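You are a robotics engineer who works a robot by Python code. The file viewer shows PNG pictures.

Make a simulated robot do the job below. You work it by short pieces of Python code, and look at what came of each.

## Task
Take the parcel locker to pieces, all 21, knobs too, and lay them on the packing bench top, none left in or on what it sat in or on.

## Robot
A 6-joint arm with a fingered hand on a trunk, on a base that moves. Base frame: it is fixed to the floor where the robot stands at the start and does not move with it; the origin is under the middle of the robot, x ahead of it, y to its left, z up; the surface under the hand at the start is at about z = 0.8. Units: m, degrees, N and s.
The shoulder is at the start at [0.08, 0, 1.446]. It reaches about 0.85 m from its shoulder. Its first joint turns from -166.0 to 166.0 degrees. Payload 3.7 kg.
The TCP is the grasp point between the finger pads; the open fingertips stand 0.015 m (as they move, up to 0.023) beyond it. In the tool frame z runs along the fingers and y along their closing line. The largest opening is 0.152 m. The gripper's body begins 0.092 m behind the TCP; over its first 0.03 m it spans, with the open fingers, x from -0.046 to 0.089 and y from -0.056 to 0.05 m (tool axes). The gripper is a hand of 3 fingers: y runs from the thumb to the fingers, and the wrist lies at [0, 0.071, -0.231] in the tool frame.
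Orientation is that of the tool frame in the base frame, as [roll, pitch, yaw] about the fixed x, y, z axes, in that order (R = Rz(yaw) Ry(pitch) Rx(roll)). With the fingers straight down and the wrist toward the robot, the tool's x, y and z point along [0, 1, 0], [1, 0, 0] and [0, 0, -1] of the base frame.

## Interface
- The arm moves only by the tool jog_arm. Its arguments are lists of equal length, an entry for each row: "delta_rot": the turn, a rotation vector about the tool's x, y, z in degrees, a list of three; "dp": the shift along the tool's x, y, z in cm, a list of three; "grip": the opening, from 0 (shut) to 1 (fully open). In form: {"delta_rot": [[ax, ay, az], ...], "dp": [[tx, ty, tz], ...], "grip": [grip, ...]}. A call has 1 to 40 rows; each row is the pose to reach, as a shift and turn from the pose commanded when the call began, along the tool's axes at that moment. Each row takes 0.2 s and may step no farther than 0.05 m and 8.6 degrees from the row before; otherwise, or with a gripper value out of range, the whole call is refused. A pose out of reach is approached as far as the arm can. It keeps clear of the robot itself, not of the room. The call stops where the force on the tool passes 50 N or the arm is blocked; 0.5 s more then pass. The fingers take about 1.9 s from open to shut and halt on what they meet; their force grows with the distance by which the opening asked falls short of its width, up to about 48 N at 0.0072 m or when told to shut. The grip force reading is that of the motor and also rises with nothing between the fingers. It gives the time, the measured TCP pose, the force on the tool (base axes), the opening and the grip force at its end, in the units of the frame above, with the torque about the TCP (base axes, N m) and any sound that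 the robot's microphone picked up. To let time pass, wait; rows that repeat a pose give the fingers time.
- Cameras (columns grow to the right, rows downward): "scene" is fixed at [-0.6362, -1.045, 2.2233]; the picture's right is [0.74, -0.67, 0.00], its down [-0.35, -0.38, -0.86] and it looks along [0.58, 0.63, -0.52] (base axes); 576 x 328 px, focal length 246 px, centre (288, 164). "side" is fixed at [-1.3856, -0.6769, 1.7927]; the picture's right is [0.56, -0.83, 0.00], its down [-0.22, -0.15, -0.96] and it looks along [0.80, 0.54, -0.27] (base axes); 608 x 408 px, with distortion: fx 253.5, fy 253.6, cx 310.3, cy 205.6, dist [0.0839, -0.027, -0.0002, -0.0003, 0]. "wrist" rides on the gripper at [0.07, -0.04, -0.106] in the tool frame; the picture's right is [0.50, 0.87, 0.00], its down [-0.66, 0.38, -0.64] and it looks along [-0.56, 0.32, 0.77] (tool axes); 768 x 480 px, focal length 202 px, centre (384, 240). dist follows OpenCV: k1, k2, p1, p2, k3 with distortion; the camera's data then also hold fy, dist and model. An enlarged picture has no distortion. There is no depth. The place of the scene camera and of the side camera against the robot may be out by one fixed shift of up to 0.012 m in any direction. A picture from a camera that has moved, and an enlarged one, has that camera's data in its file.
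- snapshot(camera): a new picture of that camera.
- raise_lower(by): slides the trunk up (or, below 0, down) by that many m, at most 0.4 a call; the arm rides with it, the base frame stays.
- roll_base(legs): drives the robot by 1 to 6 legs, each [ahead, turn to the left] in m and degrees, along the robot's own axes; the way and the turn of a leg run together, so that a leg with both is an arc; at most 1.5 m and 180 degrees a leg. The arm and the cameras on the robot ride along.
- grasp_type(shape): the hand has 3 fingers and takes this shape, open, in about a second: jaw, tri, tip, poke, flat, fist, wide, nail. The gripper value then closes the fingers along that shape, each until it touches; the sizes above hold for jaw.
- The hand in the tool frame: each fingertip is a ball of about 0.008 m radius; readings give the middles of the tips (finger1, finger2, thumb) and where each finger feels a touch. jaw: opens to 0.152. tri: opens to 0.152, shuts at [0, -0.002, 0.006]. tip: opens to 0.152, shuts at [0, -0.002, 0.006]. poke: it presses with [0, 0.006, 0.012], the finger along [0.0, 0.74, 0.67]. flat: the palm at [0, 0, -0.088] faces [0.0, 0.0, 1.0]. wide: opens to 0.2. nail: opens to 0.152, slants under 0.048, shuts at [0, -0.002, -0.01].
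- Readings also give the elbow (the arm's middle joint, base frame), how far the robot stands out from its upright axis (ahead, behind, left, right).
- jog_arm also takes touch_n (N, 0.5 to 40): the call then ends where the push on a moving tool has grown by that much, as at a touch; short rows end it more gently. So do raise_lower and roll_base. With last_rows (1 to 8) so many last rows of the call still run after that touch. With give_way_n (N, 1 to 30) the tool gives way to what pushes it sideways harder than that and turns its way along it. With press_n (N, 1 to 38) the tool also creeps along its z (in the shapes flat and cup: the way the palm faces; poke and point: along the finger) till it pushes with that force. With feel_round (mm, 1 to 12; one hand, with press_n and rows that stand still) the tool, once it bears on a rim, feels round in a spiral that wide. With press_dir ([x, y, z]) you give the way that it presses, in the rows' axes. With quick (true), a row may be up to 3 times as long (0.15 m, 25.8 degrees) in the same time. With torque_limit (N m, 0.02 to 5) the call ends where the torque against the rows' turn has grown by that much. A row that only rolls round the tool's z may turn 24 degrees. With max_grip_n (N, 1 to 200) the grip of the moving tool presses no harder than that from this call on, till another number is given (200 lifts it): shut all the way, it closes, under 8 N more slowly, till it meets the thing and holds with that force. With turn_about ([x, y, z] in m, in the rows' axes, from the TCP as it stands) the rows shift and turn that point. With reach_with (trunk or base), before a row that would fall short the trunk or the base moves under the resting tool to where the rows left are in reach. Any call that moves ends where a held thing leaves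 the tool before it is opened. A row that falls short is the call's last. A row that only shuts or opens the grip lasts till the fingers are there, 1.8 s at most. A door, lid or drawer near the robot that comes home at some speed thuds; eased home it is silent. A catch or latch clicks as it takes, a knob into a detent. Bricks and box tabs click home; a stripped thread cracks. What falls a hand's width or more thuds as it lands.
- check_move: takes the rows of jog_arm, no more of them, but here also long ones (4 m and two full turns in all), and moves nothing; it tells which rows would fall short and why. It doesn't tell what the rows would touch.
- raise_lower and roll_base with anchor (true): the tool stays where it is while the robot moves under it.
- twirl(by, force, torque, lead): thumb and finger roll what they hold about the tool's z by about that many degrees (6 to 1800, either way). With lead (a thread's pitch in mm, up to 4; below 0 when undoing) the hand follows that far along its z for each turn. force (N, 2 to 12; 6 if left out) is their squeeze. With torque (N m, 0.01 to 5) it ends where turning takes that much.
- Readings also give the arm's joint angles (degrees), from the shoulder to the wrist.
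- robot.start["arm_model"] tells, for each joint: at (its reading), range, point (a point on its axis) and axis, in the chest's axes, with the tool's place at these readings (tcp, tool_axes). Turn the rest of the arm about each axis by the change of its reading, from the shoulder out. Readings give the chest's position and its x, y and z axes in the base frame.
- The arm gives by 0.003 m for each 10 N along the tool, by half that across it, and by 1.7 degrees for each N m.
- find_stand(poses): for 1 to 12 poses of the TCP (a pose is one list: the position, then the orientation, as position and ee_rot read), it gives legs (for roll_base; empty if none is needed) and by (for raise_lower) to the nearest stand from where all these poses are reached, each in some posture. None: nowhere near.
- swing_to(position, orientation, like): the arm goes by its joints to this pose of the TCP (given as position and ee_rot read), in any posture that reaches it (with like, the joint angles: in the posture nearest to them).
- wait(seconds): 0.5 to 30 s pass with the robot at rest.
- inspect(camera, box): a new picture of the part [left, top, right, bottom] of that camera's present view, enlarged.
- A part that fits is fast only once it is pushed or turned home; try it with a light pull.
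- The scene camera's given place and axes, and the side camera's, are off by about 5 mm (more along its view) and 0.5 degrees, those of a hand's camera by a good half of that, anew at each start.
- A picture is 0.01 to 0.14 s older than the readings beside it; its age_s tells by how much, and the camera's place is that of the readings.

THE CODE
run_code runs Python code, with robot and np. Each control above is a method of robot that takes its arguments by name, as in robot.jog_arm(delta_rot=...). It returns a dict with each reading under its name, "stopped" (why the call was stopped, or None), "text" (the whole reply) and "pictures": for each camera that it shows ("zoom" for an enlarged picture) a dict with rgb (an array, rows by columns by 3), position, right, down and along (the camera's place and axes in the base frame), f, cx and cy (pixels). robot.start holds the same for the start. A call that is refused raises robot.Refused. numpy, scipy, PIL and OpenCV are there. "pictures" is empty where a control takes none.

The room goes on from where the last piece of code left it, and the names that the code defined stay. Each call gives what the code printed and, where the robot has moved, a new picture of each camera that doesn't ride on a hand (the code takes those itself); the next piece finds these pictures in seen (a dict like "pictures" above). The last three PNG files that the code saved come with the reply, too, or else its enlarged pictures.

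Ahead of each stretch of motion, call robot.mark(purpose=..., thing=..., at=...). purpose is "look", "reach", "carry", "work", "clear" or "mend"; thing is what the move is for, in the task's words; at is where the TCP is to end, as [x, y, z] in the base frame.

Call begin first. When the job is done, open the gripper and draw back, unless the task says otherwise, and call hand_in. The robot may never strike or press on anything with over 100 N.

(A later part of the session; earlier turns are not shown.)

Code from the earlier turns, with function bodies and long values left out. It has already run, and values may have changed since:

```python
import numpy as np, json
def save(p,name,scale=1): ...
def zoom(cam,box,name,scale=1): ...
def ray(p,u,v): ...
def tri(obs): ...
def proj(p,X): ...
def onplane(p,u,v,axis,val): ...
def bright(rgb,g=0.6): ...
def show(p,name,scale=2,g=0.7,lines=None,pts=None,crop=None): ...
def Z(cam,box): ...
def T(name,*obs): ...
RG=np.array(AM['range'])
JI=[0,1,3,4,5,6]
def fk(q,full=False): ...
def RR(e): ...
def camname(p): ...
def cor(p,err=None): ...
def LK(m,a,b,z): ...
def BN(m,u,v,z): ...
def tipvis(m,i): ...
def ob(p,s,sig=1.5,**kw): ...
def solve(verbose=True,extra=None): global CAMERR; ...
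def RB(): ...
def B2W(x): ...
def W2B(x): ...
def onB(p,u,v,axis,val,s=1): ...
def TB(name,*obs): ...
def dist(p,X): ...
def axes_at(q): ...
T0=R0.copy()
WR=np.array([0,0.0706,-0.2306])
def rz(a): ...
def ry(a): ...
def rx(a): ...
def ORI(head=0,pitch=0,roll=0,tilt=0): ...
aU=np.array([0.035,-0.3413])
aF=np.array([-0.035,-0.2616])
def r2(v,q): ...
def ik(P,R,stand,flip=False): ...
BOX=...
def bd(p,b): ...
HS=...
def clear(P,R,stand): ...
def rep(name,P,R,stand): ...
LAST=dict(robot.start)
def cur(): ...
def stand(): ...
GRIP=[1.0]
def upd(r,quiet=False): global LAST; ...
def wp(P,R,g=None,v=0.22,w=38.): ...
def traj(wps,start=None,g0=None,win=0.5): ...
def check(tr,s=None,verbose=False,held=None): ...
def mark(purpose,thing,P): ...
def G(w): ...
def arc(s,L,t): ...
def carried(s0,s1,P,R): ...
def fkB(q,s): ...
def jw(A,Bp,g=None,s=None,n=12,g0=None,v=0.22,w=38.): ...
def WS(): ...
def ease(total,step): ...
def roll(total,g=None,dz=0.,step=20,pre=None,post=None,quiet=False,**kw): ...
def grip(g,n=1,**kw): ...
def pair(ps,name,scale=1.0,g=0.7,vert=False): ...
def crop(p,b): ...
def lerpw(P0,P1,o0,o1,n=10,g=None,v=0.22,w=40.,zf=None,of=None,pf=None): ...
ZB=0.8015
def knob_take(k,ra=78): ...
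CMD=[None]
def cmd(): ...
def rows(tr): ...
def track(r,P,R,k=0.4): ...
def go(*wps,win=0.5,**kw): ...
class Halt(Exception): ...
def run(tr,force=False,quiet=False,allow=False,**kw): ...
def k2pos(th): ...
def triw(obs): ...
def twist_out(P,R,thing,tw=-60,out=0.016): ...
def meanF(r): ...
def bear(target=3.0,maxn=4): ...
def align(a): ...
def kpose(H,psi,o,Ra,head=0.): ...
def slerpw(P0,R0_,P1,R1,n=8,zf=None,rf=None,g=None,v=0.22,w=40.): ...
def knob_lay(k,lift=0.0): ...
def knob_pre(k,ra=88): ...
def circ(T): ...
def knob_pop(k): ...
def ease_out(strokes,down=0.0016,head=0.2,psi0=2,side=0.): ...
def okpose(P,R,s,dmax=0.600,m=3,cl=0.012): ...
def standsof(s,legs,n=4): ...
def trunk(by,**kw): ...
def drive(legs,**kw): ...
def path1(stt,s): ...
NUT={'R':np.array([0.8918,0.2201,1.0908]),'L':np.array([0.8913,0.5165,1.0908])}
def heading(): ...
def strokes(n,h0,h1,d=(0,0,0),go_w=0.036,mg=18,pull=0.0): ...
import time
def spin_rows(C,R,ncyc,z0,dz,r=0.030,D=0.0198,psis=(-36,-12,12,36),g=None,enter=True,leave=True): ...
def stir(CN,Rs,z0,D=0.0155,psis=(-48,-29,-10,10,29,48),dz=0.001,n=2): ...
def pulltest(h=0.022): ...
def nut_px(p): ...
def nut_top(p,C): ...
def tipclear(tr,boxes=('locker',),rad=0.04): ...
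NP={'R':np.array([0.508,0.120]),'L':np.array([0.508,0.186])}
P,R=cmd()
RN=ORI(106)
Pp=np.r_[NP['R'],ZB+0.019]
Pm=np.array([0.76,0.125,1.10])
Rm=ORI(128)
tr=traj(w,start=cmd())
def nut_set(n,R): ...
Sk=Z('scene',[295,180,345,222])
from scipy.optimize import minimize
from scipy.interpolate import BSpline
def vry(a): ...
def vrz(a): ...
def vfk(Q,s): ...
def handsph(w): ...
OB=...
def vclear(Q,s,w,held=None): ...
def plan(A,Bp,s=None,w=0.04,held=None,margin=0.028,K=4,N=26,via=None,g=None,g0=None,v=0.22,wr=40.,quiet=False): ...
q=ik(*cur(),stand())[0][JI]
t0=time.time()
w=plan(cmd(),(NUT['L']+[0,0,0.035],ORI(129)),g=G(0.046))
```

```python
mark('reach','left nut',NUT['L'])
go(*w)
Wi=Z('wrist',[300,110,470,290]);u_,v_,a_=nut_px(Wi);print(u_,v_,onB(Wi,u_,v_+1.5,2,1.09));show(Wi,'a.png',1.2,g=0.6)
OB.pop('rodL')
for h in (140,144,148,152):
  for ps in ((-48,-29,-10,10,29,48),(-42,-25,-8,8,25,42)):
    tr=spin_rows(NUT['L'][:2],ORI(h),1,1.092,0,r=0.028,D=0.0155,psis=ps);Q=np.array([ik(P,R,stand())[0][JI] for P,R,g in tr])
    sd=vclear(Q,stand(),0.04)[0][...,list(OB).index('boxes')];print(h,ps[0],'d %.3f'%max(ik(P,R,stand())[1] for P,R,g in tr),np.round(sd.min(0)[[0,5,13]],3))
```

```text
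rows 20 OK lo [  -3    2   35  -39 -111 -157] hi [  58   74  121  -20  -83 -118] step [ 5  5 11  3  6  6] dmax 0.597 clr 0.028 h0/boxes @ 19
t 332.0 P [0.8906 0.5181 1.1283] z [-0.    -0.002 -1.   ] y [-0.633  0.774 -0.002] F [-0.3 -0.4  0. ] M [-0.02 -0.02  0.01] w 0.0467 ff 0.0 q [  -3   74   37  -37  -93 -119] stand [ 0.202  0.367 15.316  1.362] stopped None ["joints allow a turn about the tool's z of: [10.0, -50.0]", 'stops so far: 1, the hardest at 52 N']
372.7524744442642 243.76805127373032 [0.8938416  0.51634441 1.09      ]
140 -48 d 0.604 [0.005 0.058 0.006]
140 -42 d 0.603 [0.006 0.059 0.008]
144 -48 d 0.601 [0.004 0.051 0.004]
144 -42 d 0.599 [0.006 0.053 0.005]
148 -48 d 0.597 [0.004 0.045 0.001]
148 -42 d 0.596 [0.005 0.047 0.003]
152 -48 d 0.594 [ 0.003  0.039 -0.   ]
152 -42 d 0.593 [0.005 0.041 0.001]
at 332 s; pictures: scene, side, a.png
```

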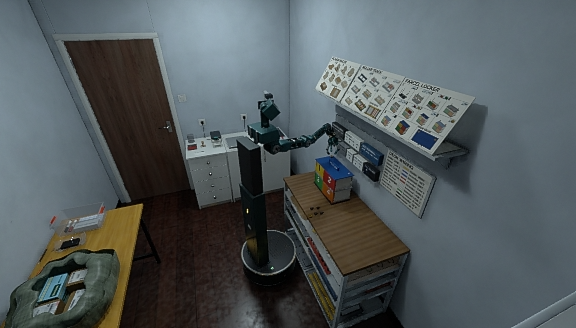

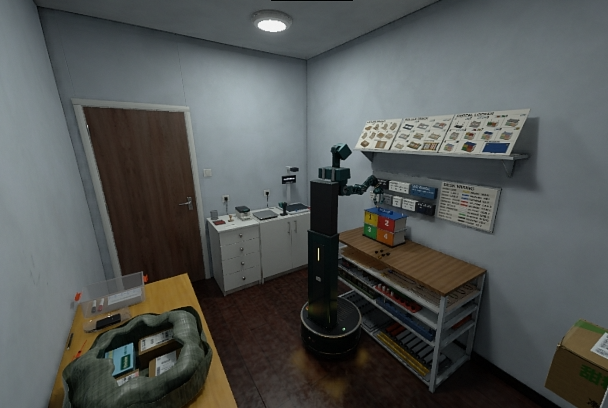

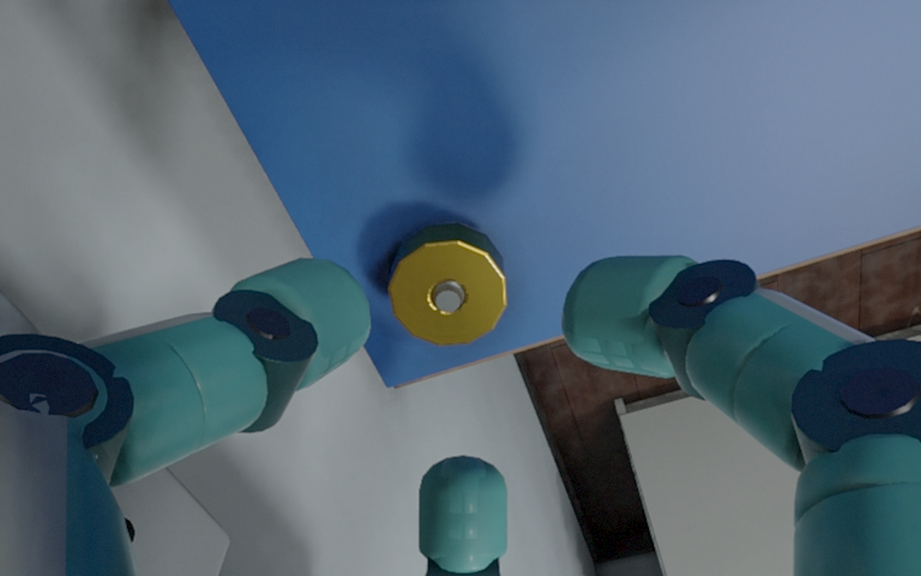

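```python
import inspect as _i
print(cur()); print(CMD, GRIP, stand())
print(OB); print(BOX); print(NUT,NP,ZB)
```

```text
(array([0.89057879, 0.51811414, 1.1283    ]), array([[-7.74391465e-01, -6.32706724e-01, -2.47288832e-04],
       [-6.32704365e-01,  7.74389537e-01, -2.45584632e-03],
       [ 1.74532837e-03, -1.74532571e-03, -9.99996954e-01]]))
[(array([0.89086728, 0.51746849, 1.1273    ]), array([[-7.76045988e-01, -6.30676315e-01, -1.00201903e-04],
       [-6.30675937e-01,  7.76045680e-01, -9.82209687e-04],
       [ 6.97217639e-04, -6.99044958e-04, -9.99999513e-01]]))] [0.30263157894736836] (np.float64(0.20229800551541927), np.float64(0.3666302864801043), np.float64(15.315645911925644), np.float64(1.3620999999999999))
{'bench': ([0.484, -0.425, 0.0], [1.03, 0.732, 0.803]), 'locker': ([0.722, 0.188, 0.8], [0.927, 0.549, 1.074]), 'sign': ([0.823, 0.289, 1.0], [0.837, 0.448, 1.107]), 'rodR': ([0.888, 0.216, 0.8], [0.896, 0.224, 1.093]), 'boxes': ([0.971, 0.0, 1.105], [1.03, 0.705, 1.35]), 'wall': ([1.015, -2, 0], [1.2, 2, 2.5]), 'pshelf': ([0.815, -0.52, 1.62], [1.03, 0.85, 2.0]), 'small': ([0.49, 0.1, 0.8], [0.63, 0.2, 0.826])}
{'bench': ([0.484, -0.425, 0.0], [1.03, 0.732, 0.802]), 'locker': ([0.735, 0.188, 0.8], [0.927, 0.549, 1.074]), 'boxes': ([0.972, 0.0, 1.105], [1.03, 0.705, 1.35]), 'wall': ([1.02, -2, 0], [1.2, 2, 2.5]), 'pshelf': ([0.815, -0.52, 1.62], [1.03, 0.85, 2.0])}
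{'R': array([0.89213592, 0.22007723, 1.0908    ]), 'L': array([0.8913, 0.5165, 1.0908])} {'R': array([0.508, 0.12 ]), 'L': array([0.508, 0.186])} 0.8015
at 332 s; pictures: none, as the robot has not moved
```

```python
p=Z('wrist',[300,110,470,290])
```

```text
at 332 s; pictures: 263_zoom.png
```

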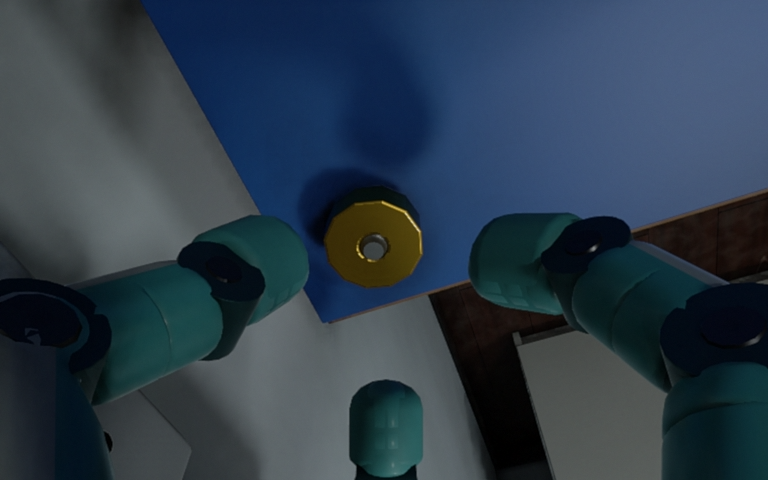

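```python
CN=np.array([0.8920,0.5164])
mark('reach','left nut',np.r_[CN,1.091])
r=go(wp(np.r_[CN,1.105],ORI(129),g=G(0.042),v=0.08),wp(np.r_[CN,1.091],ORI(129),g=G(0.040),v=0.04),win=0.3)
p1=Z('wrist',[300,110,470,290])
r=grip(0.,2,max_grip_n=40)
print(r['text'])
p2=Z('wrist',[300,110,470,290])
pair([p1,p2],'a.png',0.9)
```

```text
rows 5 OK lo [  -3   72   33  -37  -92 -118] hi [  -3   74   35  -37  -88 -115] step [0 1 1 0 1 1] dmax 0.598 clr 0.027 h0/boxes @ 3
t 333.3 P [0.8916 0.5161 1.0914] z [ 0. -0. -1.] y [-0.631  0.775 -0.   ] F [-0.2  0.6 -0.2] M [ 0.04 -0.01  0.05] w 0.0395 ff 0.0 q [  -3   71   36  -37  -89 -116] stand [ 0.202  0.367 15.316  1.362] stopped None ["joints allow a turn about the tool's z of: [10.0, -50.0]", 'stops so far: 1, the hardest at 52 N']
t 335.0 P [0.8907 0.5154 1.0913] z [-0.001 -0.001 -1.   ] y [-0.63   0.777  0.   ] F [-1.  -2.8  0.1] M [-0.02 -0.03 -0.03] w 0.0247 ff 40.1 q [  -2   70   36  -37  -89 -116] stand [ 0.202  0.366 15.299  1.362] stopped None ['mean force: [-0.31, -0.96, 0.12]', 'touch: [[0.0097, 0.0063, 0.0051], [-0.0139, 0.0073, 0.0051], [-0.0017, -0.0137, 0.0049]]', "joints allow a turn about the tool's z of: [10.0, -50.0]", 'stops so far: 1, the hardest at 52 N']
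time: 335.0
position: [1.0193, 0.1415, 1.0913]
ee_rot: [180.0, -0.1, -163.1]
force: [-2.0, -2.2, 0.1]
mean force: [-0.31, -0.96, 0.12]
moment: [-0.03, -0.02, -0.03]
width: 0.0247
finger_force: 40.1
shape: tip
fingertips: [[0.0137, 0.0085, 0.0047], [-0.0183, 0.0112, 0.0052], [0.0006, -0.0187, 0.0052]]
touch: [[0.0097, 0.0063, 0.0051], [-0.0139, 0.0073, 0.0051], [-0.0017, -0.0137, 0.0049]]
joint angles: [-2.5, 70.5, 0.0, 35.7, -36.9, -89.4, -116.5]
elbow: [0.7377, 0.2296, 1.2782]
joints allow a turn about the tool's z of: [10.0, -50.0]
trunk travel left (down, up): [-0.723, 0.117]
robot x, y, heading: [0.3282, 0.2614, -7.1]
stands out: [0.755, 0.268, 0.304, 0.304]
chest position: [0.3255, 0.2627, 1.3621]
chest axes: [[0.9929, -0.1193, -0.0001], [0.1193, 0.9929, 0.0006], [0.0, -0.0006, 1.0]]
stops so far: 1, the hardest at 52 N
at 335 s; pictures: scene, side, a.png
```

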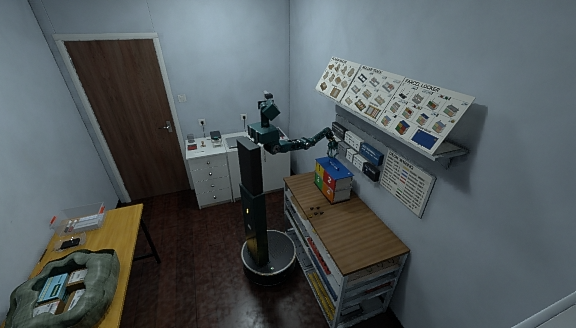

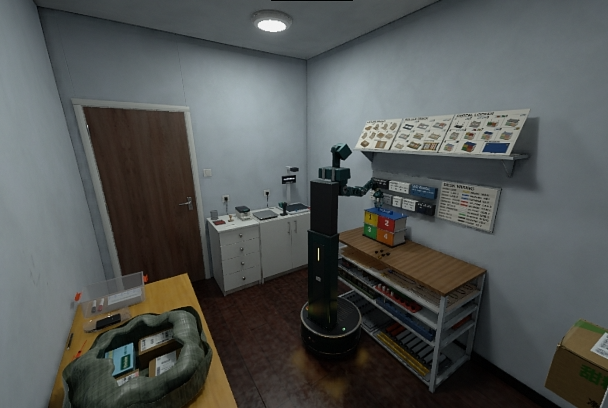

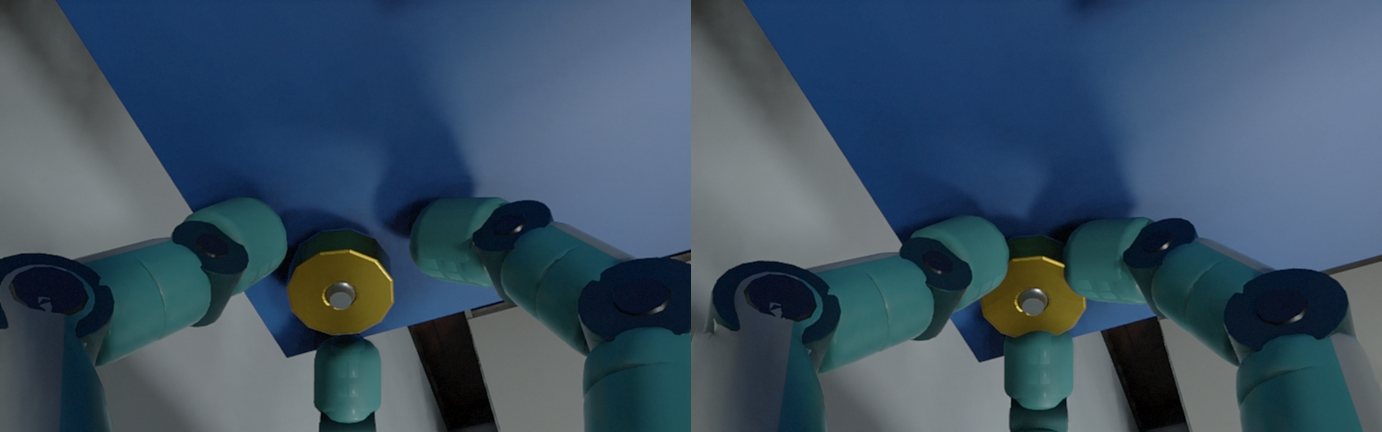

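```python
T=np.array(LAST['fingertips']);c=circ(T);print(c)
P,R=cur();cc=np.array(c[0] if isinstance(c,tuple) else c)
C=P+R@np.r_[cc[:2],0];print('nut axis',C)
```

```text
[-0.00314313 -0.00014265]
nut axis [0.8932563  0.51723608 1.09129451]
at 335 s; pictures: none, as the robot has not moved
```

```python
mark('work','left nut',np.r_[C[:2],1.091])
a=ease(-44,7)
r=upd(robot.jog_arm(delta_rot=[[0,0,float(x)] for x in a],dp=[[0,0,0]]*len(a),grip=[0.]*len(a),turn_about=[-0.0028,0,0],torque_limit=0.9))
T=np.array(LAST['fingertips']);P,R=cur();C2=P+R@np.r_[circ(T),0];print(C2)
p1=Z('wrist',[355,205,415,265])
r=grip(G(0.040));CMD[0]=None
p2=Z('wrist',[355,205,415,265])
pair([p1,p2],'a.png',0.7)
```

```text
t 337.3 P [0.8924 0.5123 1.0901] z [ 0.007  0.001 -1.   ] y [-0.992  0.124 -0.007] F [-0.6 -3.4 -0.5] M [ 0.03 -0.01 -0.02] w 0.0249 ff 39.9 q [   1   60   60  -14  -82 -162] stand [ 0.202  0.367 15.31   1.362] stopped None ['touch: [[0.0094, 0.0071, 0.0053], [-0.0143, 0.0082, 0.0056], [-0.0011, -0.0143, 0.0045]]', "joints allow a turn about the tool's z of: [50.0, -10.0]", 'stops so far: 1, the hardest at 52 N']
[0.89294834 0.51537673 1.09010648]
t 338.8 P [0.8917 0.5152 1.0911] z [ 0.009  0.001 -1.   ] y [-0.992  0.124 -0.009] F [-0.9  0.5 -0.5] M [ 0.02 -0.05  0.  ] w 0.0406 ff 0.0 q [   1   60   60  -14  -82 -162] stand [ 0.203  0.367 15.333  1.363] stopped None ['mean force: [-0.47, -1.63, -0.23]', "joints allow a turn about the tool's z of: [50.0, -10.0]", 'stops so far: 1, the hardest at 52 N']
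at 339 s; pictures: scene, side, a.png
```

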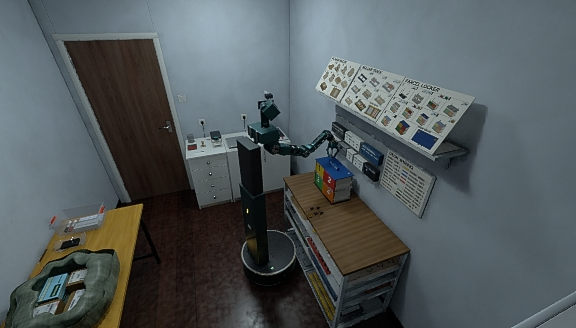

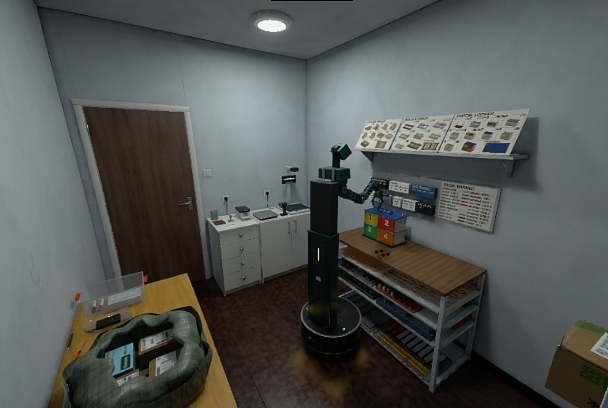

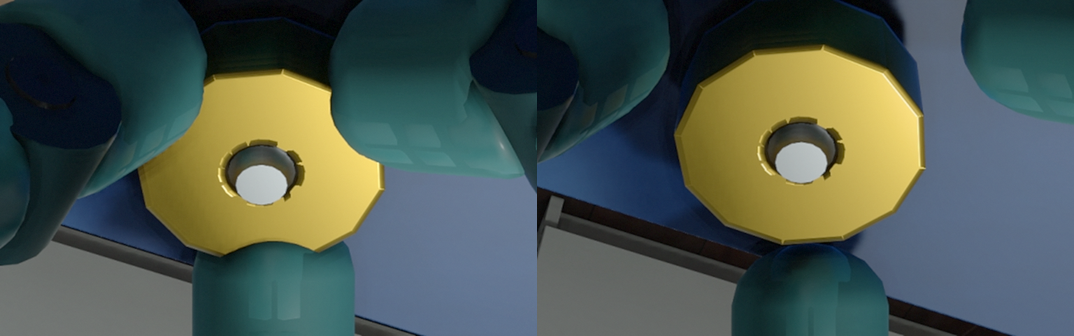

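```python
CN=np.array([0.8930,0.5165])
for h in (144,155,165,173):
    print(h,end=' ');check(spin_rows(CN,ORI(h),2,1.092,0.001,r=0.028,D=0.0155,psis=(-48,-29,-10,10,29,48)))
```

```text
144 rows 39 OK lo [  -4   61   28  -32  -92 -136] hi [   0   74   58  -30  -77 -127] step [ 2  7 15  1  7  5] dmax 0.602 clr 0.004 h0/boxes @ 18
155 rows 39 OK lo [  -3   59   38  -26  -89 -146] hi [   1   70   63  -24  -76 -140] step [ 2  5 12  1  6  3] dmax 0.594 clr 0.002 h0/boxes @ 18
165 rows 39 OK lo [  -2   57   43  -20  -88 -156] hi [   2   67   66  -18  -75 -151] step [ 2  4 10  1  5  3] dmax 0.587 clr 0.002 h0/boxes @ 18
173 rows 39 OK lo [  -1   57   46  -15  -86 -164] hi [   3   66   68  -12  -75 -159] step [2 4 9 1 5 2] dmax 0.583 clr 0.002 h0/boxes @ 18
at 339 s; pictures: none, as the robot has not moved
```

```python
PS=(-42,-25,-8,8,25,42);Rs=ORI(144)
tr0=traj([wp(np.r_[CN,1.092],Rs,g=G(0.040),w=40)],start=cmd(),win=0.2)
tr=spin_rows(CN,Rs,2,1.092,0.001,r=0.028,D=0.0155,psis=PS)
check(tr0+tr)
run(tr0)
r=run(tr)
ps_=[Z('wrist',[355,205,415,265])]
pair([p2]+ps_,'a.png',0.7)
```

```text
rows 44 OK lo [  -4   60   30  -32  -92 -158] hi [   1   73   59  -16  -78 -127] step [ 2  6 14  5  7  7] dmax 0.601 clr 0.005 h0/boxes @ 23
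rows 5 OK lo [  -2   60   46  -31  -86 -158] hi [   1   66   59  -16  -82 -132] step [1 2 4 5 1 7] dmax 0.583 clr 0.024 h0/boxes @ 2
t 340.1 P [0.8941 0.5164 1.0937] z [ 0.001  0.004 -1.   ] y [-0.811  0.586  0.002] F [ 0.2  0.4 -0.8] M [-0.01  0.03 -0.02] w 0.0403 ff 0.1 q [  -2   66   46  -31  -86 -132] stand [ 0.202  0.367 15.31   1.363] stopped None ["joints allow a turn about the tool's z of: [20.0, -40.0]", 'stops so far: 1, the hardest at 52 N']
rows 39 OK lo [  -4   61   30  -32  -91 -136] hi [   0   73   57  -30  -78 -127] step [ 2  6 14  1  7  5] dmax 0.601 clr 0.005 h0/boxes @ 18
t 348.4 P [0.8922 0.5178 1.0931] z [-0.002 -0.    -1.   ] y [-0.81   0.587  0.002] F [0.5 0.  0.4] M [-0.01 -0.01  0.03] w 0.0397 ff 0.1 q [  -2   66   46  -31  -86 -132] stand [ 0.202  0.369 15.31   1.363] stopped None ["joints allow a turn about the tool's z of: [20.0, -40.0]", 'stops so far: 1, the hardest at 52 N']
at 348 s; pictures: scene, side, a.png
```

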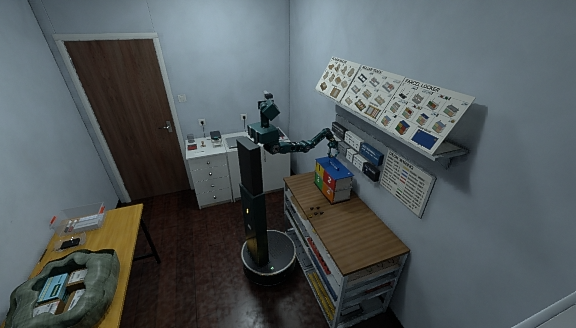

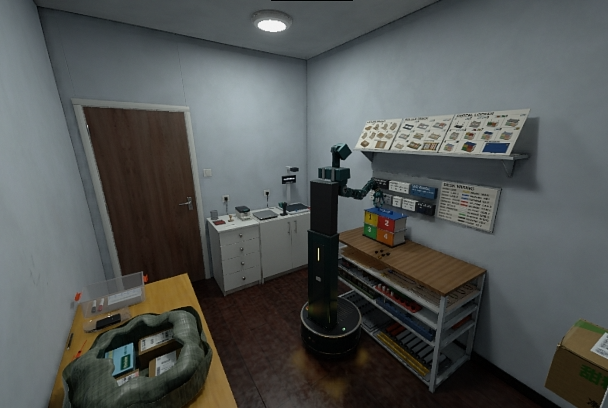

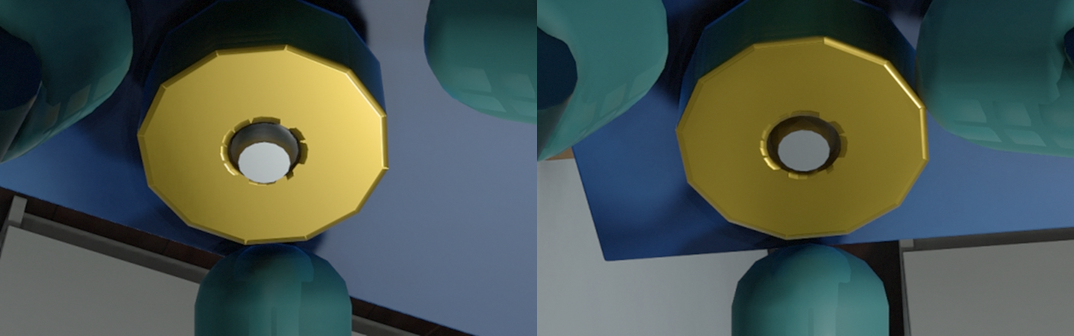

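```python
tr=spin_rows(CN,Rs,6,1.093,0.003,r=0.028,D=0.0155,psis=PS)
r=run(tr)
ps_.append(Z('wrist',[355,205,415,265]))
pair(ps_[-2:],'a.png',0.8)
```

```text
rows 111 OK lo [  -3   61   31  -32  -92 -136] hi [   0   73   57  -30  -78 -128] step [ 2  6 14  1  7  5] dmax 0.600 clr 0.005 h0/boxes @ 18
t 356.3 P [0.9099 0.5118 1.0925] z [-0.007 -0.001 -1.   ] y [-0.81   0.587  0.005] F [-3.4 -1.9 -0.3] M [ 0.03 -0.01  0.  ] w 0.0404 ff 0.1 q [  -1   73   31  -31  -79 -129] stand [ 0.202  0.366 15.287  1.363] stopped None ['touch: [[0.0202, 0.0145, 0.0073], -, -]', "joints allow a turn about the tool's z of: [0.0, -40.0]", 'stops so far: 1, the hardest at 52 N']
t 364.3 P [0.9051 0.5002 1.0943] z [-0.003  0.002 -1.   ] y [-0.81   0.587  0.003] F [1.4 1.6 1.1] M [ 0.03 -0.02 -0.07] w 0.0397 ff 0.1 q [   0   68   42  -30  -83 -133] stand [ 0.202  0.368 15.316  1.363] stopped None ['touch: [-, [-0.0194, 0.0164, 0.0071], -]', "joints allow a turn about the tool's z of: [10.0, -30.0]", 'stops so far: 1, the hardest at 52 N']
t 372.2 P [0.8925 0.5166 1.0971] z [-0.002 -0.    -1.   ] y [-0.81   0.587  0.002] F [ 0.2  0.6 -0.1] M [-0.02  0.   -0.04] w 0.0396 ff 0.0 q [  -2   66   46  -31  -87 -133] stand [ 0.202  0.367 15.31   1.362] stopped None ["joints allow a turn about the tool's z of: [20.0, -40.0]", 'stops so far: 1, the hardest at 52 N']
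at 372 s; pictures: scene, side, a.png
```

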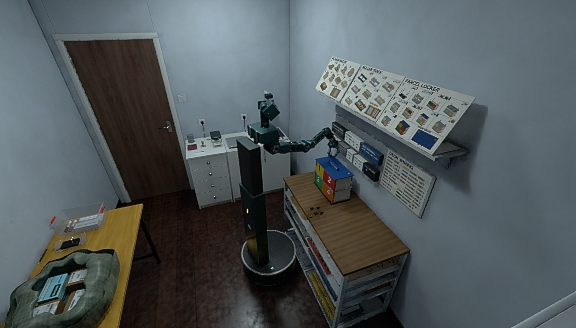

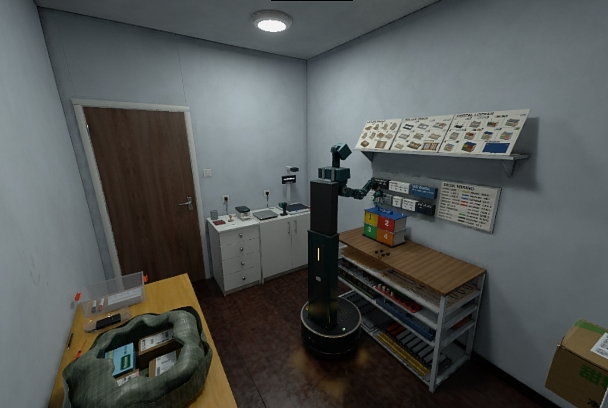

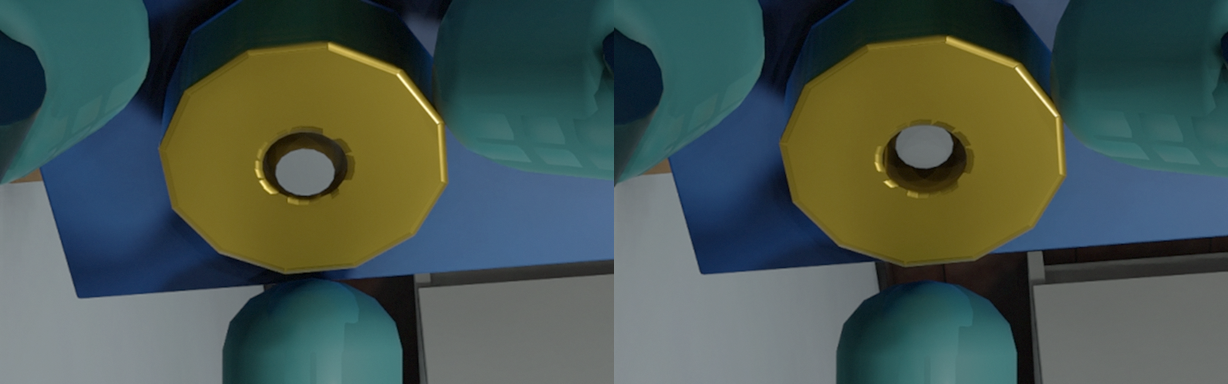

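```python
tr=spin_rows(CN,Rs,2,1.0955,0.0008,r=0.028,D=0.0155,psis=PS)
r=run(tr)
ps_.append(Z('wrist',[355,205,415,265]))
pair(ps_[-2:],'a.png',0.8)
```

```text
rows 39 OK lo [  -4   62   29  -32  -92 -136] hi [   0   74   56  -30  -78 -127] step [ 2  6 14  1  7  5] dmax 0.601 clr 0.005 h0/boxes @ 18
t 380.5 P [0.8939 0.516  1.0975] z [ 0.002  0.    -1.   ] y [-0.811  0.586 -0.002] F [-0.5 -0.6 -0.1] M [-0.    0.01  0.01] w 0.0392 ff 0.1 q [  -2   66   47  -31  -87 -133] stand [ 0.202  0.367 15.321  1.362] stopped None ["joints allow a turn about the tool's z of: [20.0, -40.0]", 'stops so far: 1, the hardest at 52 N']
at 380 s; pictures: scene, side, a.png
```

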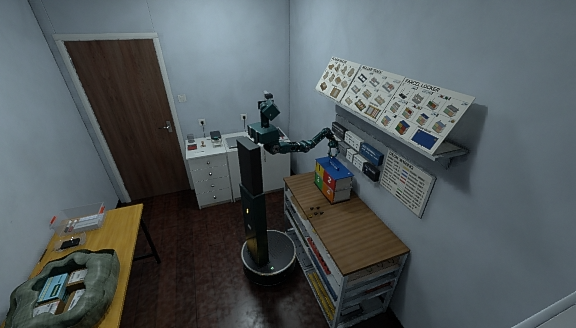

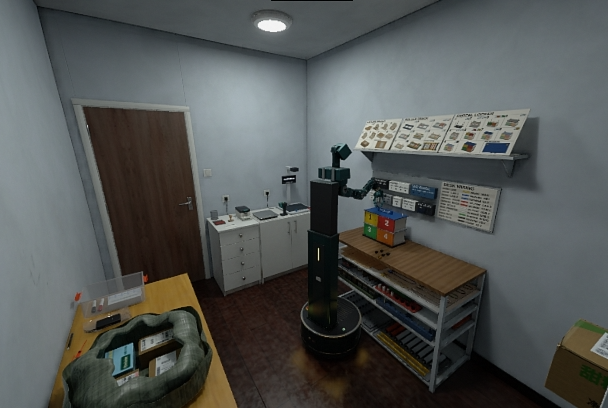

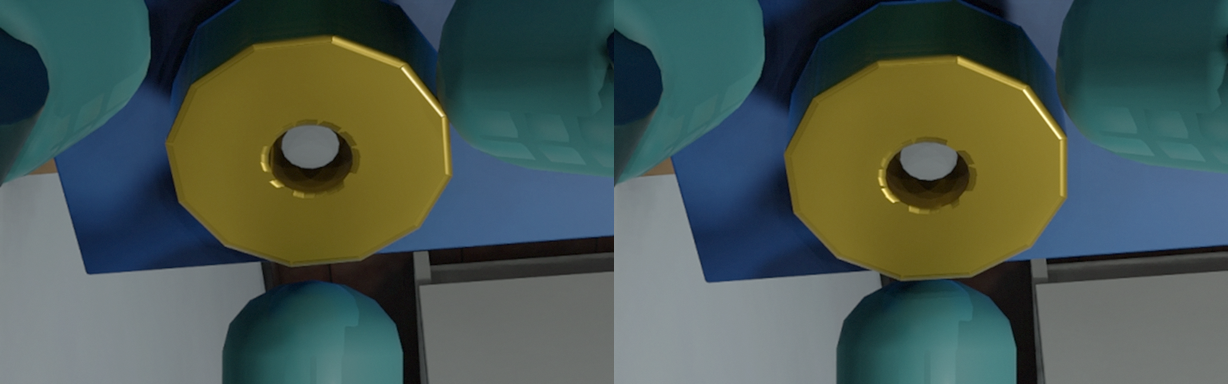

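```python
go(wp(np.r_[CN,1.0955],Rs,v=0.03),win=0.2)
r=grip(0.,2,max_grip_n=22);CMD[0]=None
P,R=cur()
mark('work','left nut',P+[0,0,0.024])
tr=traj([wp(P+[0,0,0.024],R@rz(-20),v=0.024)],start=(P,R),win=0.3)
r=run(tr,allow=True,touch_n=8)
p=Z('wrist',[300,110,470,290])
```

```text
rows 2 OK lo [  -2   67   46  -31  -86 -132] hi [  -2   67   46  -31  -86 -132] step [0 0 0 0 0 0] dmax 0.584 clr 0.024 h0/boxes @ 0
t 381.2 P [0.8926 0.5169 1.0954] z [ 0. -0. -1.] y [-0.811  0.586 -0.   ] F [ 0.1 -0.1  0.6] M [-0.01 -0.01  0.01] w 0.0401 ff 0.1 q [  -2   66   47  -31  -87 -133] stand [ 0.202  0.367 15.316  1.362] stopped None ["joints allow a turn about the tool's z of: [20.0, -40.0]", 'stops so far: 1, the hardest at 52 N']
t 383.0 P [0.8922 0.5165 1.0932] z [-0.     0.002 -1.   ] y [-0.809  0.588  0.002] F [ 0.6 -1.8  0. ] M [-0.02 -0.04  0.01] w 0.0246 ff 15.6 q [  -2   66   47  -31  -87 -132] stand [ 0.203  0.367 15.304  1.362] stopped None ['mean force: [0.1, -0.74, 0.24]', 'touch: [[0.0121, 0.0074, 0.0052], [-0.0119, 0.0071, 0.0064], [-0.0021, -0.0147, 0.0063]]', "joints allow a turn about the tool's z of: [20.0, -40.0]", 'stops so far: 1, the hardest at 52 N']
rows 7 OK lo [  -2   64   48  -30  -86 -153] hi [   0   66   57  -19  -86 -134] step [0 1 2 2 0 4] dmax 0.581 clr 0.023 h0/boxes @ 6
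t 384.2 P [0.8941 0.5161 1.0968] z [-0.007 -0.002 -1.   ] y [-0.837  0.547  0.005] F [ 1.6 -2.1 -1. ] M [-0.03 -0.07  0.01] w 0.0246 ff 22.2 q [  -2   66   48  -30  -86 -136] stand [ 0.204  0.367 15.321  1.362] stopped stopped in row 4: the force on the tool changed by as much as was asked; the commanded pose now lies on the row's line, as far along as the tool got ['touch: [[0.0113, 0.0078, 0.0047], [-0.0122, 0.007, 0.0063], [-0.0008, -0.0153, 0.0057]]', "joints allow a turn about the tool's z of: [20.0, -30.0]", 'stops so far: 1, the hardest at 52 N', "stopped in row 4: the force on the tool changed by as much as was asked; the commanded pose now lies on the row's line, as far along as the tool got"]
at 384 s; pictures: scene, side, 289_zoom.png
```

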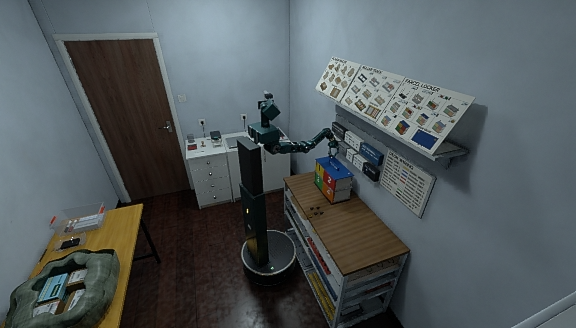

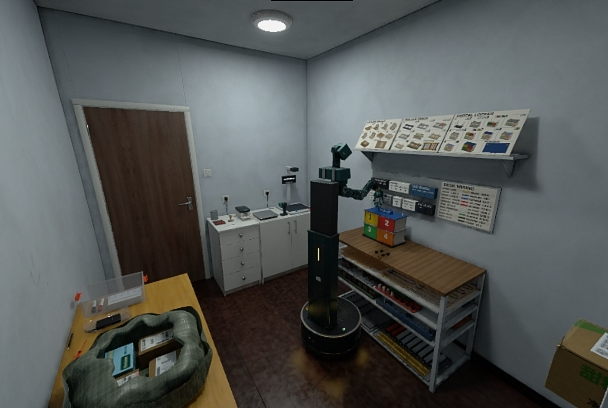

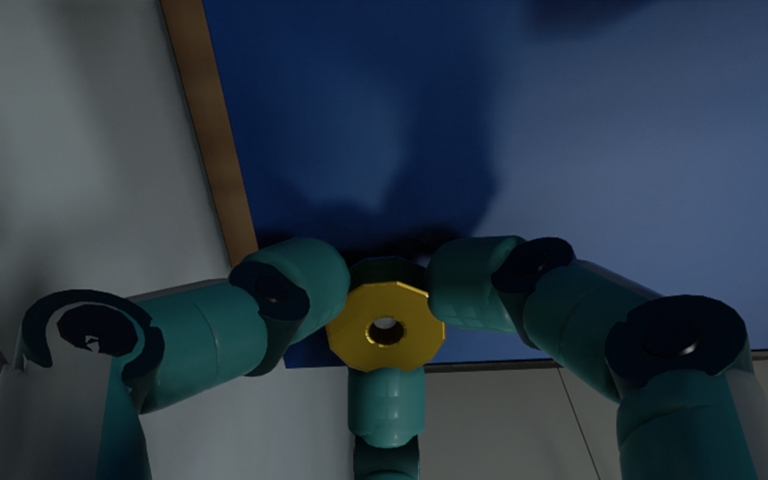

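```python
ps_.append(Z('wrist',[355,215,415,275]));ps_.append(Z('wrist',[355,205,415,265]))
pair([ps_[-3],ps_[-1]],'a.png',0.8,g=0.55)
print(cmd(),cur())
```

```text
(array([0.8941008 , 0.51609288, 1.0968    ]), array([[-0.5468253 , -0.83721537, -0.00724693],
       [-0.83723036,  0.54684826, -0.00152051],
       [ 0.00523596,  0.00523589, -0.99997258]])) (array([0.8941008 , 0.51609288, 1.0968    ]), array([[-0.5468253 , -0.83721537, -0.00724693],
       [-0.83723036,  0.54684826, -0.00152051],
       [ 0.00523596,  0.00523589, -0.99997258]]))
at 384 s; pictures: a.png
```

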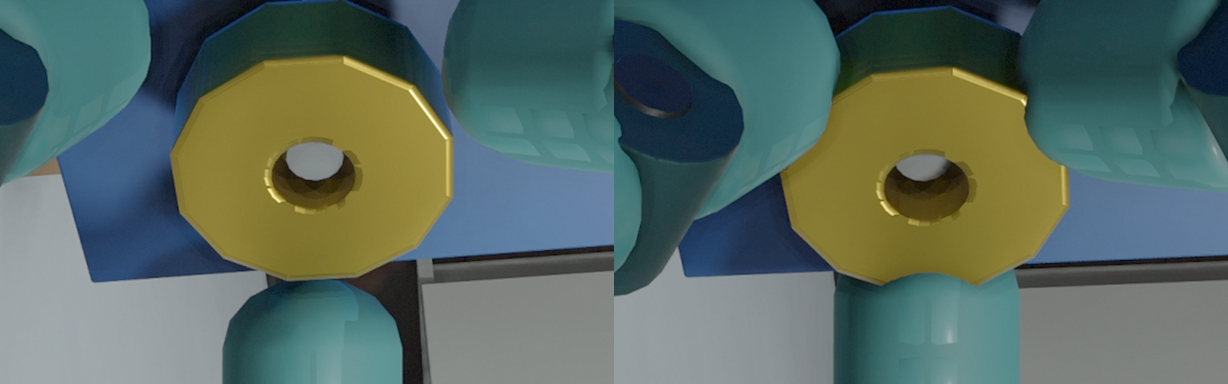

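```python
P,R=cur()
tr=traj([wp(P+[0.0002,-0.0004,0.022],ORI(163),v=0.024)],start=(P,R),win=0.3)
r=run(tr,allow=True,touch_n=12)
p=Z('wrist',[300,110,470,290])
```

```text
rows 6 OK lo [  -1   64   48  -29  -86 -153] hi [   0   66   56  -20  -86 -137] step [0 1 2 2 0 4] dmax 0.580 clr 0.021 h0/boxes @ 5
t 386.7 P [0.8935 0.5162 1.1183] z [ 0.008  0.003 -1.   ] y [-0.956  0.295 -0.007] F [-0.6  0.3  0.2] M [-0.02 -0.02  0.03] w 0.0246 ff 21.8 q [   0   64   58  -20  -86 -152] stand [ 0.204  0.367 15.31   1.363] stopped None ['touch: [[0.0117, 0.0082, 0.0049], [-0.0121, 0.0071, 0.0055], [-0.0011, -0.0147, 0.0061]]', "joints allow a turn about the tool's z of: [40.0, -20.0]", 'stops so far: 1, the hardest at 52 N']
at 387 s; pictures: scene, side, 294_zoom.png
```

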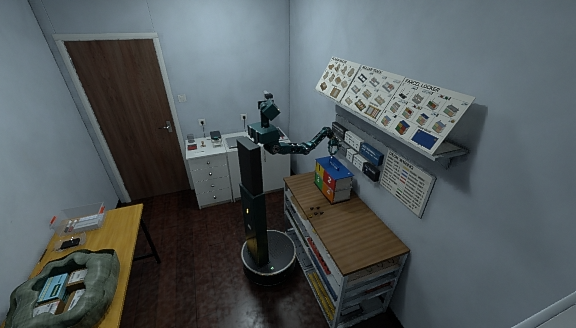

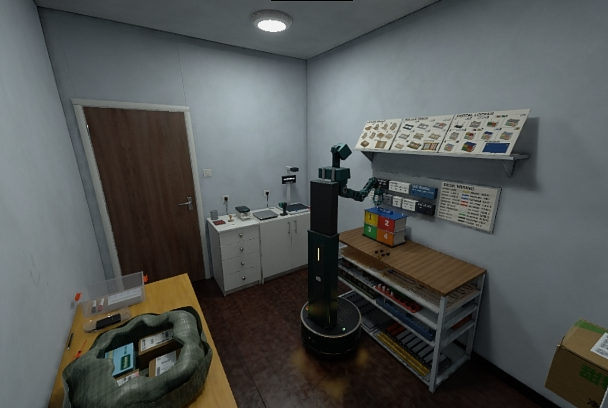

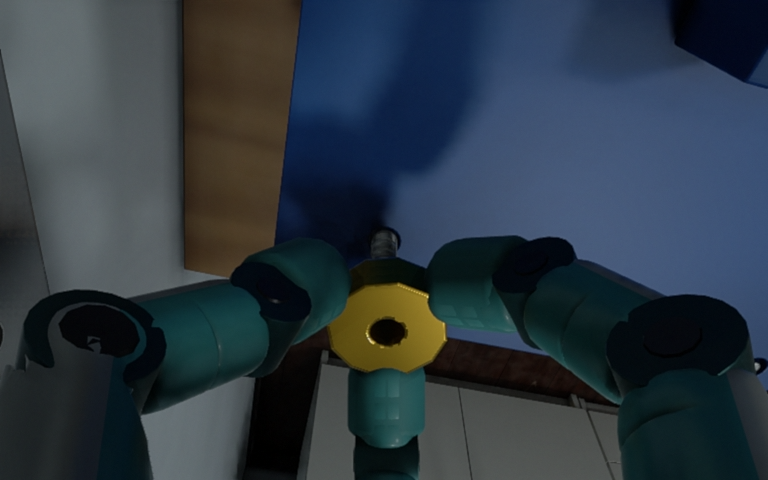

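```python
OB['rodL']=([0.888,0.512,0.8],[0.898,0.521,1.093])
RN=ORI(106);Pn=np.r_[NP['L'],ZB+0.027]
A=cmd();A1=(A[0]+[-0.012,-0.004,0.018],A[1])
OBs=OB.pop('small')
B1=(Pn+[0,0,0.035],RN)
wps=plan(A1,B1,w=0.025,held=np.array([[0,0,0.015]]))
OB['small']=OBs
wps=[wp(*A1,v=0.1)]+wps+[wp(Pn,RN,v=0.1)]
tr=traj(wps,start=A);check(tr,verbose=True)
```

```text
plan cost 3.09 len 0.61 clr 0.025 (rodL, sphere 15, at 0) own 0.066 zmax 1.149
[0.892 0.515 1.122] [   0   64   58  -20  -87 -153] 0.562 0.024 h0/boxes
[0.883 0.511 1.13 ] [   0   63   63  -20  -90 -154] 0.552 0.033 h0/boxes
[0.864 0.498 1.139] [   1   59   74  -21  -96 -156] 0.527 0.055 h0/boxes
[0.835 0.477 1.145] [   1   54   88  -23 -101 -158] 0.487 0.088 h0/boxes
[0.805 0.453 1.148] [   3   48  101  -25 -106 -161] 0.442 0.124 h0/boxes
[0.776 0.428 1.146] [   4   43  112  -27 -108 -163] 0.400 0.132 h1/locker
[0.748 0.404 1.138] [   6   38  122  -28 -110 -164] 0.362 0.125 h1/locker
[0.721 0.38  1.126] [   8   33  129  -28 -111 -165] 0.330 0.117 h0/locker
[0.694 0.357 1.11 ] [  11   28  135  -28 -111 -165] 0.305 0.109 h0/locker
[0.669 0.334 1.09 ] [  14   22  139  -28 -110 -164] 0.287 0.103 h0/locker
[0.645 0.312 1.068] [  18   17  141  -27 -109 -163] 0.277 0.100 h0/locker
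[0.623 0.291 1.042] [  22   12  141  -27 -106 -160] 0.276 0.099 h0/locker
[0.602 0.271 1.014] [  26    7  140  -27 -103 -158] 0.281 0.103 h0/locker
[0.582 0.252 0.985] [  30    3  138  -26 -100 -154] 0.291 0.113 h0/locker
[0.563 0.235 0.955] [  34    0  135  -26  -96 -151] 0.306 0.098 elbow/column
[0.544 0.218 0.924] [  39   -3  131  -26  -92 -148] 0.324 0.083 elbow/column
[0.526 0.202 0.893] [  43   -5  126  -26  -87 -145] 0.344 0.072 elbow/column
[0.513 0.191 0.866] [  47   -7  121  -25  -83 -143] 0.363 0.066 elbow/column
[0.508 0.186 0.844] [  48   -8  117  -26  -79 -141] 0.379 0.063 elbow/column
[0.508 0.186 0.833] [  48   -8  115  -26  -76 -140] 0.388 0.061 elbow/column
[0.508 0.186 0.828] [  48   -8  114  -26  -75 -139] 0.392 0.061 elbow/column
rows 21 OK lo [   0   -8   58  -28 -111 -165] hi [  48   64  141  -20  -75 -139] step [ 5  5 14  2  6  3] dmax 0.562 clr 0.024 h0/boxes @ 0
at 387 s; pictures: none, as the robot has not moved
```

```python
mark('carry','left nut',np.r_[NP['L'],0.818])
run(tr)
p1=Z('wrist',[260,90,510,330])
r=go(wp(np.r_[NP['L'],ZB+0.012],RN,v=0.025),win=0.2,touch_n=3,allow=True)
p2=Z('wrist',[260,90,510,330])
pair([p1,p2],'a.png',0.8)
```

```text
rows 21 OK lo [   0   -8   58  -28 -111 -165] hi [  48   64  141  -20  -75 -139] step [ 5  5 14  2  6  3] dmax 0.562 clr 0.024 h0/boxes @ 0
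t 391.4 P [0.5063 0.1851 0.827 ] z [ 0.003  0.001 -1.   ] y [-0.278  0.961  0.   ] F [-0.  -0.8 -0.1] M [ 0.01 -0.03  0.  ] w 0.0238 ff 15.2 q [  49   -8  114  -26  -75 -140] stand [ 0.204  0.367 15.316  1.363] stopped None ['touch: [[0.0114, 0.0079, 0.0057], [-0.013, 0.0074, 0.0059], [-0.001, -0.0139, 0.005]]', "joints allow a turn about the tool's z of: [60.0, -20.0]", 'stops so far: 1, the hardest at 52 N']
rows 4 OK lo [  48   -8  111  -26  -75 -139] hi [  48   -8  114  -26  -72 -138] step [0 0 1 0 1 1] dmax 0.403 clr 0.059 elbow/column @ 3
t 392.7 P [0.508  0.1846 0.8208] z [ 0.003  0.001 -1.   ] y [-0.278  0.961  0.   ] F [ 0.2 -0.9 -0.1] M [0.02 0.03 0.  ] w 0.0239 ff 17.6 q [  49   -8  113  -26  -74 -139] stand [ 0.204  0.367 15.316  1.363] stopped stopped in row 4: the force on the tool changed by as much as was asked; the commanded pose now lies on the row's line, as far along as the tool got ['touch: [[0.0121, 0.0078, 0.0049], [-0.0131, 0.0063, 0.0063], [-0.0011, -0.0139, 0.0051]]', "joints allow a turn about the tool's z of: [60.0, -20.0]", 'stops so far: 1, the hardest at 52 N', "stopped in row 4: the force on the tool changed by as much as was asked; the commanded pose now lies on the row's line, as far along as the tool got"]
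at 393 s; pictures: scene, side, a.png
```

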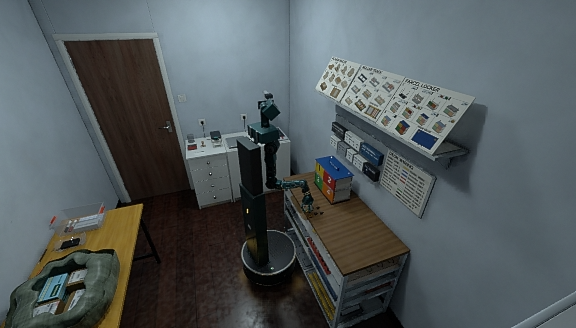

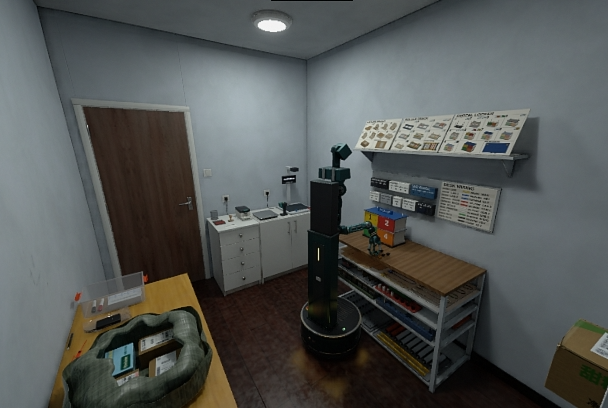

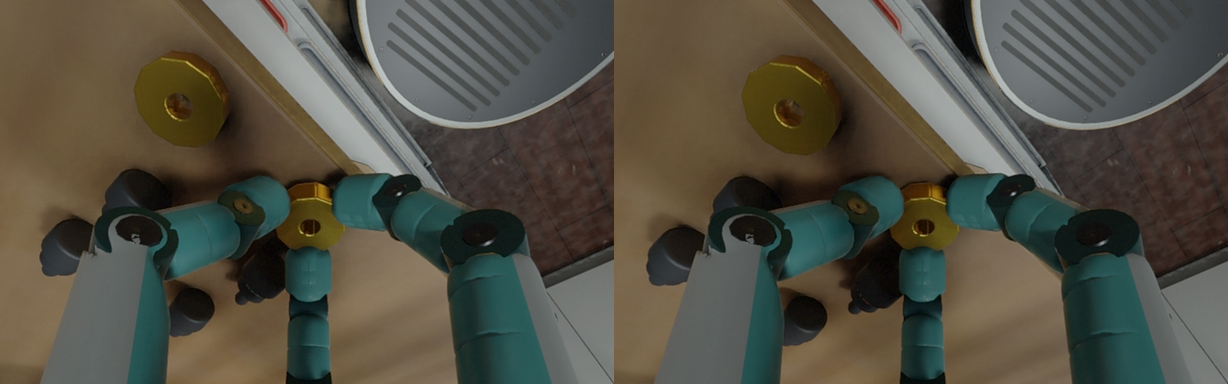

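```python
import time
s=stand()
print(RG[JI])
for cz in (1.362,1.28,1.22,1.16):
    s_=(s[0],s[1],s[2],cz)
    for tl in (8,15):
        for sg in (1,-1):
            Rp=ORI(180,0,0,sg*tl);Rq=ORI(90,0,0,sg*tl)
            if Rp[1,2]<0: continue
            print('cz',cz,'tilt',sg*tl,np.round(Rp[:,2],2),np.round(Rq[:,2],2))
            rep(' pick',np.array([0.825,0.368,1.095]),Rp,s_);rep(' lift',np.array([0.825,0.368,1.15]),Rp,s_);rep(' place',np.array([0.83,0.085,0.835]),Rq,s_)
```

```text
[[-164.  164.]
 [ -66.  124.]
 [   2.  147.]
 [-164.  164.]
 [-115.   55.]
 [-172.  172.]]
cz 1.362 tilt -8 [ 0.    0.14 -0.99] [ 0.14 -0.   -0.99]
 pick          [  22   47   90   10  -98 -178] d 0.478 ez 1.15 clr 0.083 h0/locker BAD[7]
 lift          [  22   53   91   10 -104 -177] d 0.476 ez 1.19 clr 0.088 h5/boxes BAD[7]
 place         [ 39  56  13 -43 -53 -90] d 0.640 ez 1.20 clr -0.020 fore/locker BAD[]
cz 1.362 tilt -15 [ 0.    0.26 -0.97] [ 0.26 -0.   -0.97]
 pick          [  25   47   89   18  -97 -176] d 0.482 ez 1.15 clr 0.080 h0/locker BAD[7]
 lift          [  25   53   90   18 -103 -174] d 0.480 ez 1.19 clr 0.088 h5/boxes BAD[7]
 place         [ 41  55  13 -44 -46 -85] d 0.621 ez 1.19 clr -0.018 fore/locker BAD[]
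cz 1.28 tilt -8 [ 0.    0.14 -0.99] [ 0.14 -0.   -0.99]
 pick          [  22   57   90   11 -107 -176] d 0.478 ez 1.12 clr 0.083 h0/locker BAD[7]
 lift          [  22   64   88   11 -112 -176] d 0.486 ez 1.16 clr 0.088 h5/boxes BAD[7]
 place         [ 39  61  18 -39 -60 -97] d 0.607 ez 1.15 clr -0.033 fore/locker BAD[]
cz 1.28 tilt -15 [ 0.    0.26 -0.97] [ 0.26 -0.   -0.97]
 pick          [  25   57   89   18 -106 -173] d 0.481 ez 1.12 clr 0.080 h0/locker BAD[7]
 lift          [  25   64   87   19 -111 -171] d 0.489 ez 1.16 clr 0.088 h5/boxes 
 place         [  41   48   44  -33  -65 -103] d 0.585 ez 1.08 clr -0.021 fore/locker 
cz 1.22 tilt -8 [ 0.    0.14 -0.99] [ 0.14 -0.   -0.99]
 pick          [  22   65   87   11 -112 -175] d 0.487 ez 1.11 clr 0.076 elbow/locker BAD[7]
 lift          [  22   73   83   11 -116 -175] d 0.502 ez 1.15 clr 0.084 elbow/locker BAD[6, 7]
 place         [  39   56   43  -34  -76 -110] d 0.588 ez 1.06 clr -0.040 fore/locker 
cz 1.22 tilt -15 [ 0.    0.26 -0.97] [ 0.26 -0.   -0.97]
 pick          [  25   65   87   19 -111 -171] d 0.490 ez 1.11 clr 0.079 elbow/locker 
 lift          [  25   73   82   19 -114 -170] d 0.504 ez 1.15 clr 0.085 elbow/locker 
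 place         [  41   49   57  -31  -76 -110] d 0.565 ez 1.02 clr -0.021 fore/locker 
cz 1.16 tilt -8 [ 0.    0.14 -0.99] [ 0.14 -0.   -0.99]
 pick          [  22   74   82   11 -116 -175] d 0.503 ez 1.10 clr 0.061 elbow/locker BAD[6, 7]
 lift          [  22   83   75   11 -117 -174] d 0.524 ez 1.15 clr 0.076 elbow/locker BAD[6, 7]
 place         [  39   58   51  -33  -85 -116] d 0.575 ez 1.01 clr -0.039 fore/locker 
cz 1.16 tilt -15 [ 0.    0.26 -0.97] [ 0.26 -0.   -0.97]
 pick          [  25   73   81   19 -114 -169] d 0.505 ez 1.10 clr 0.063 elbow/locker 
 lift          [  25   82   74   20 -116 -169] d 0.525 ez 1.15 clr 0.077 elbow/locker BAD[6]
 place         [  41   52   64  -30  -85 -115] d 0.551 ez 0.98 clr -0.023 fore/locker
at 393 s; pictures: none, as the robot has not moved
```

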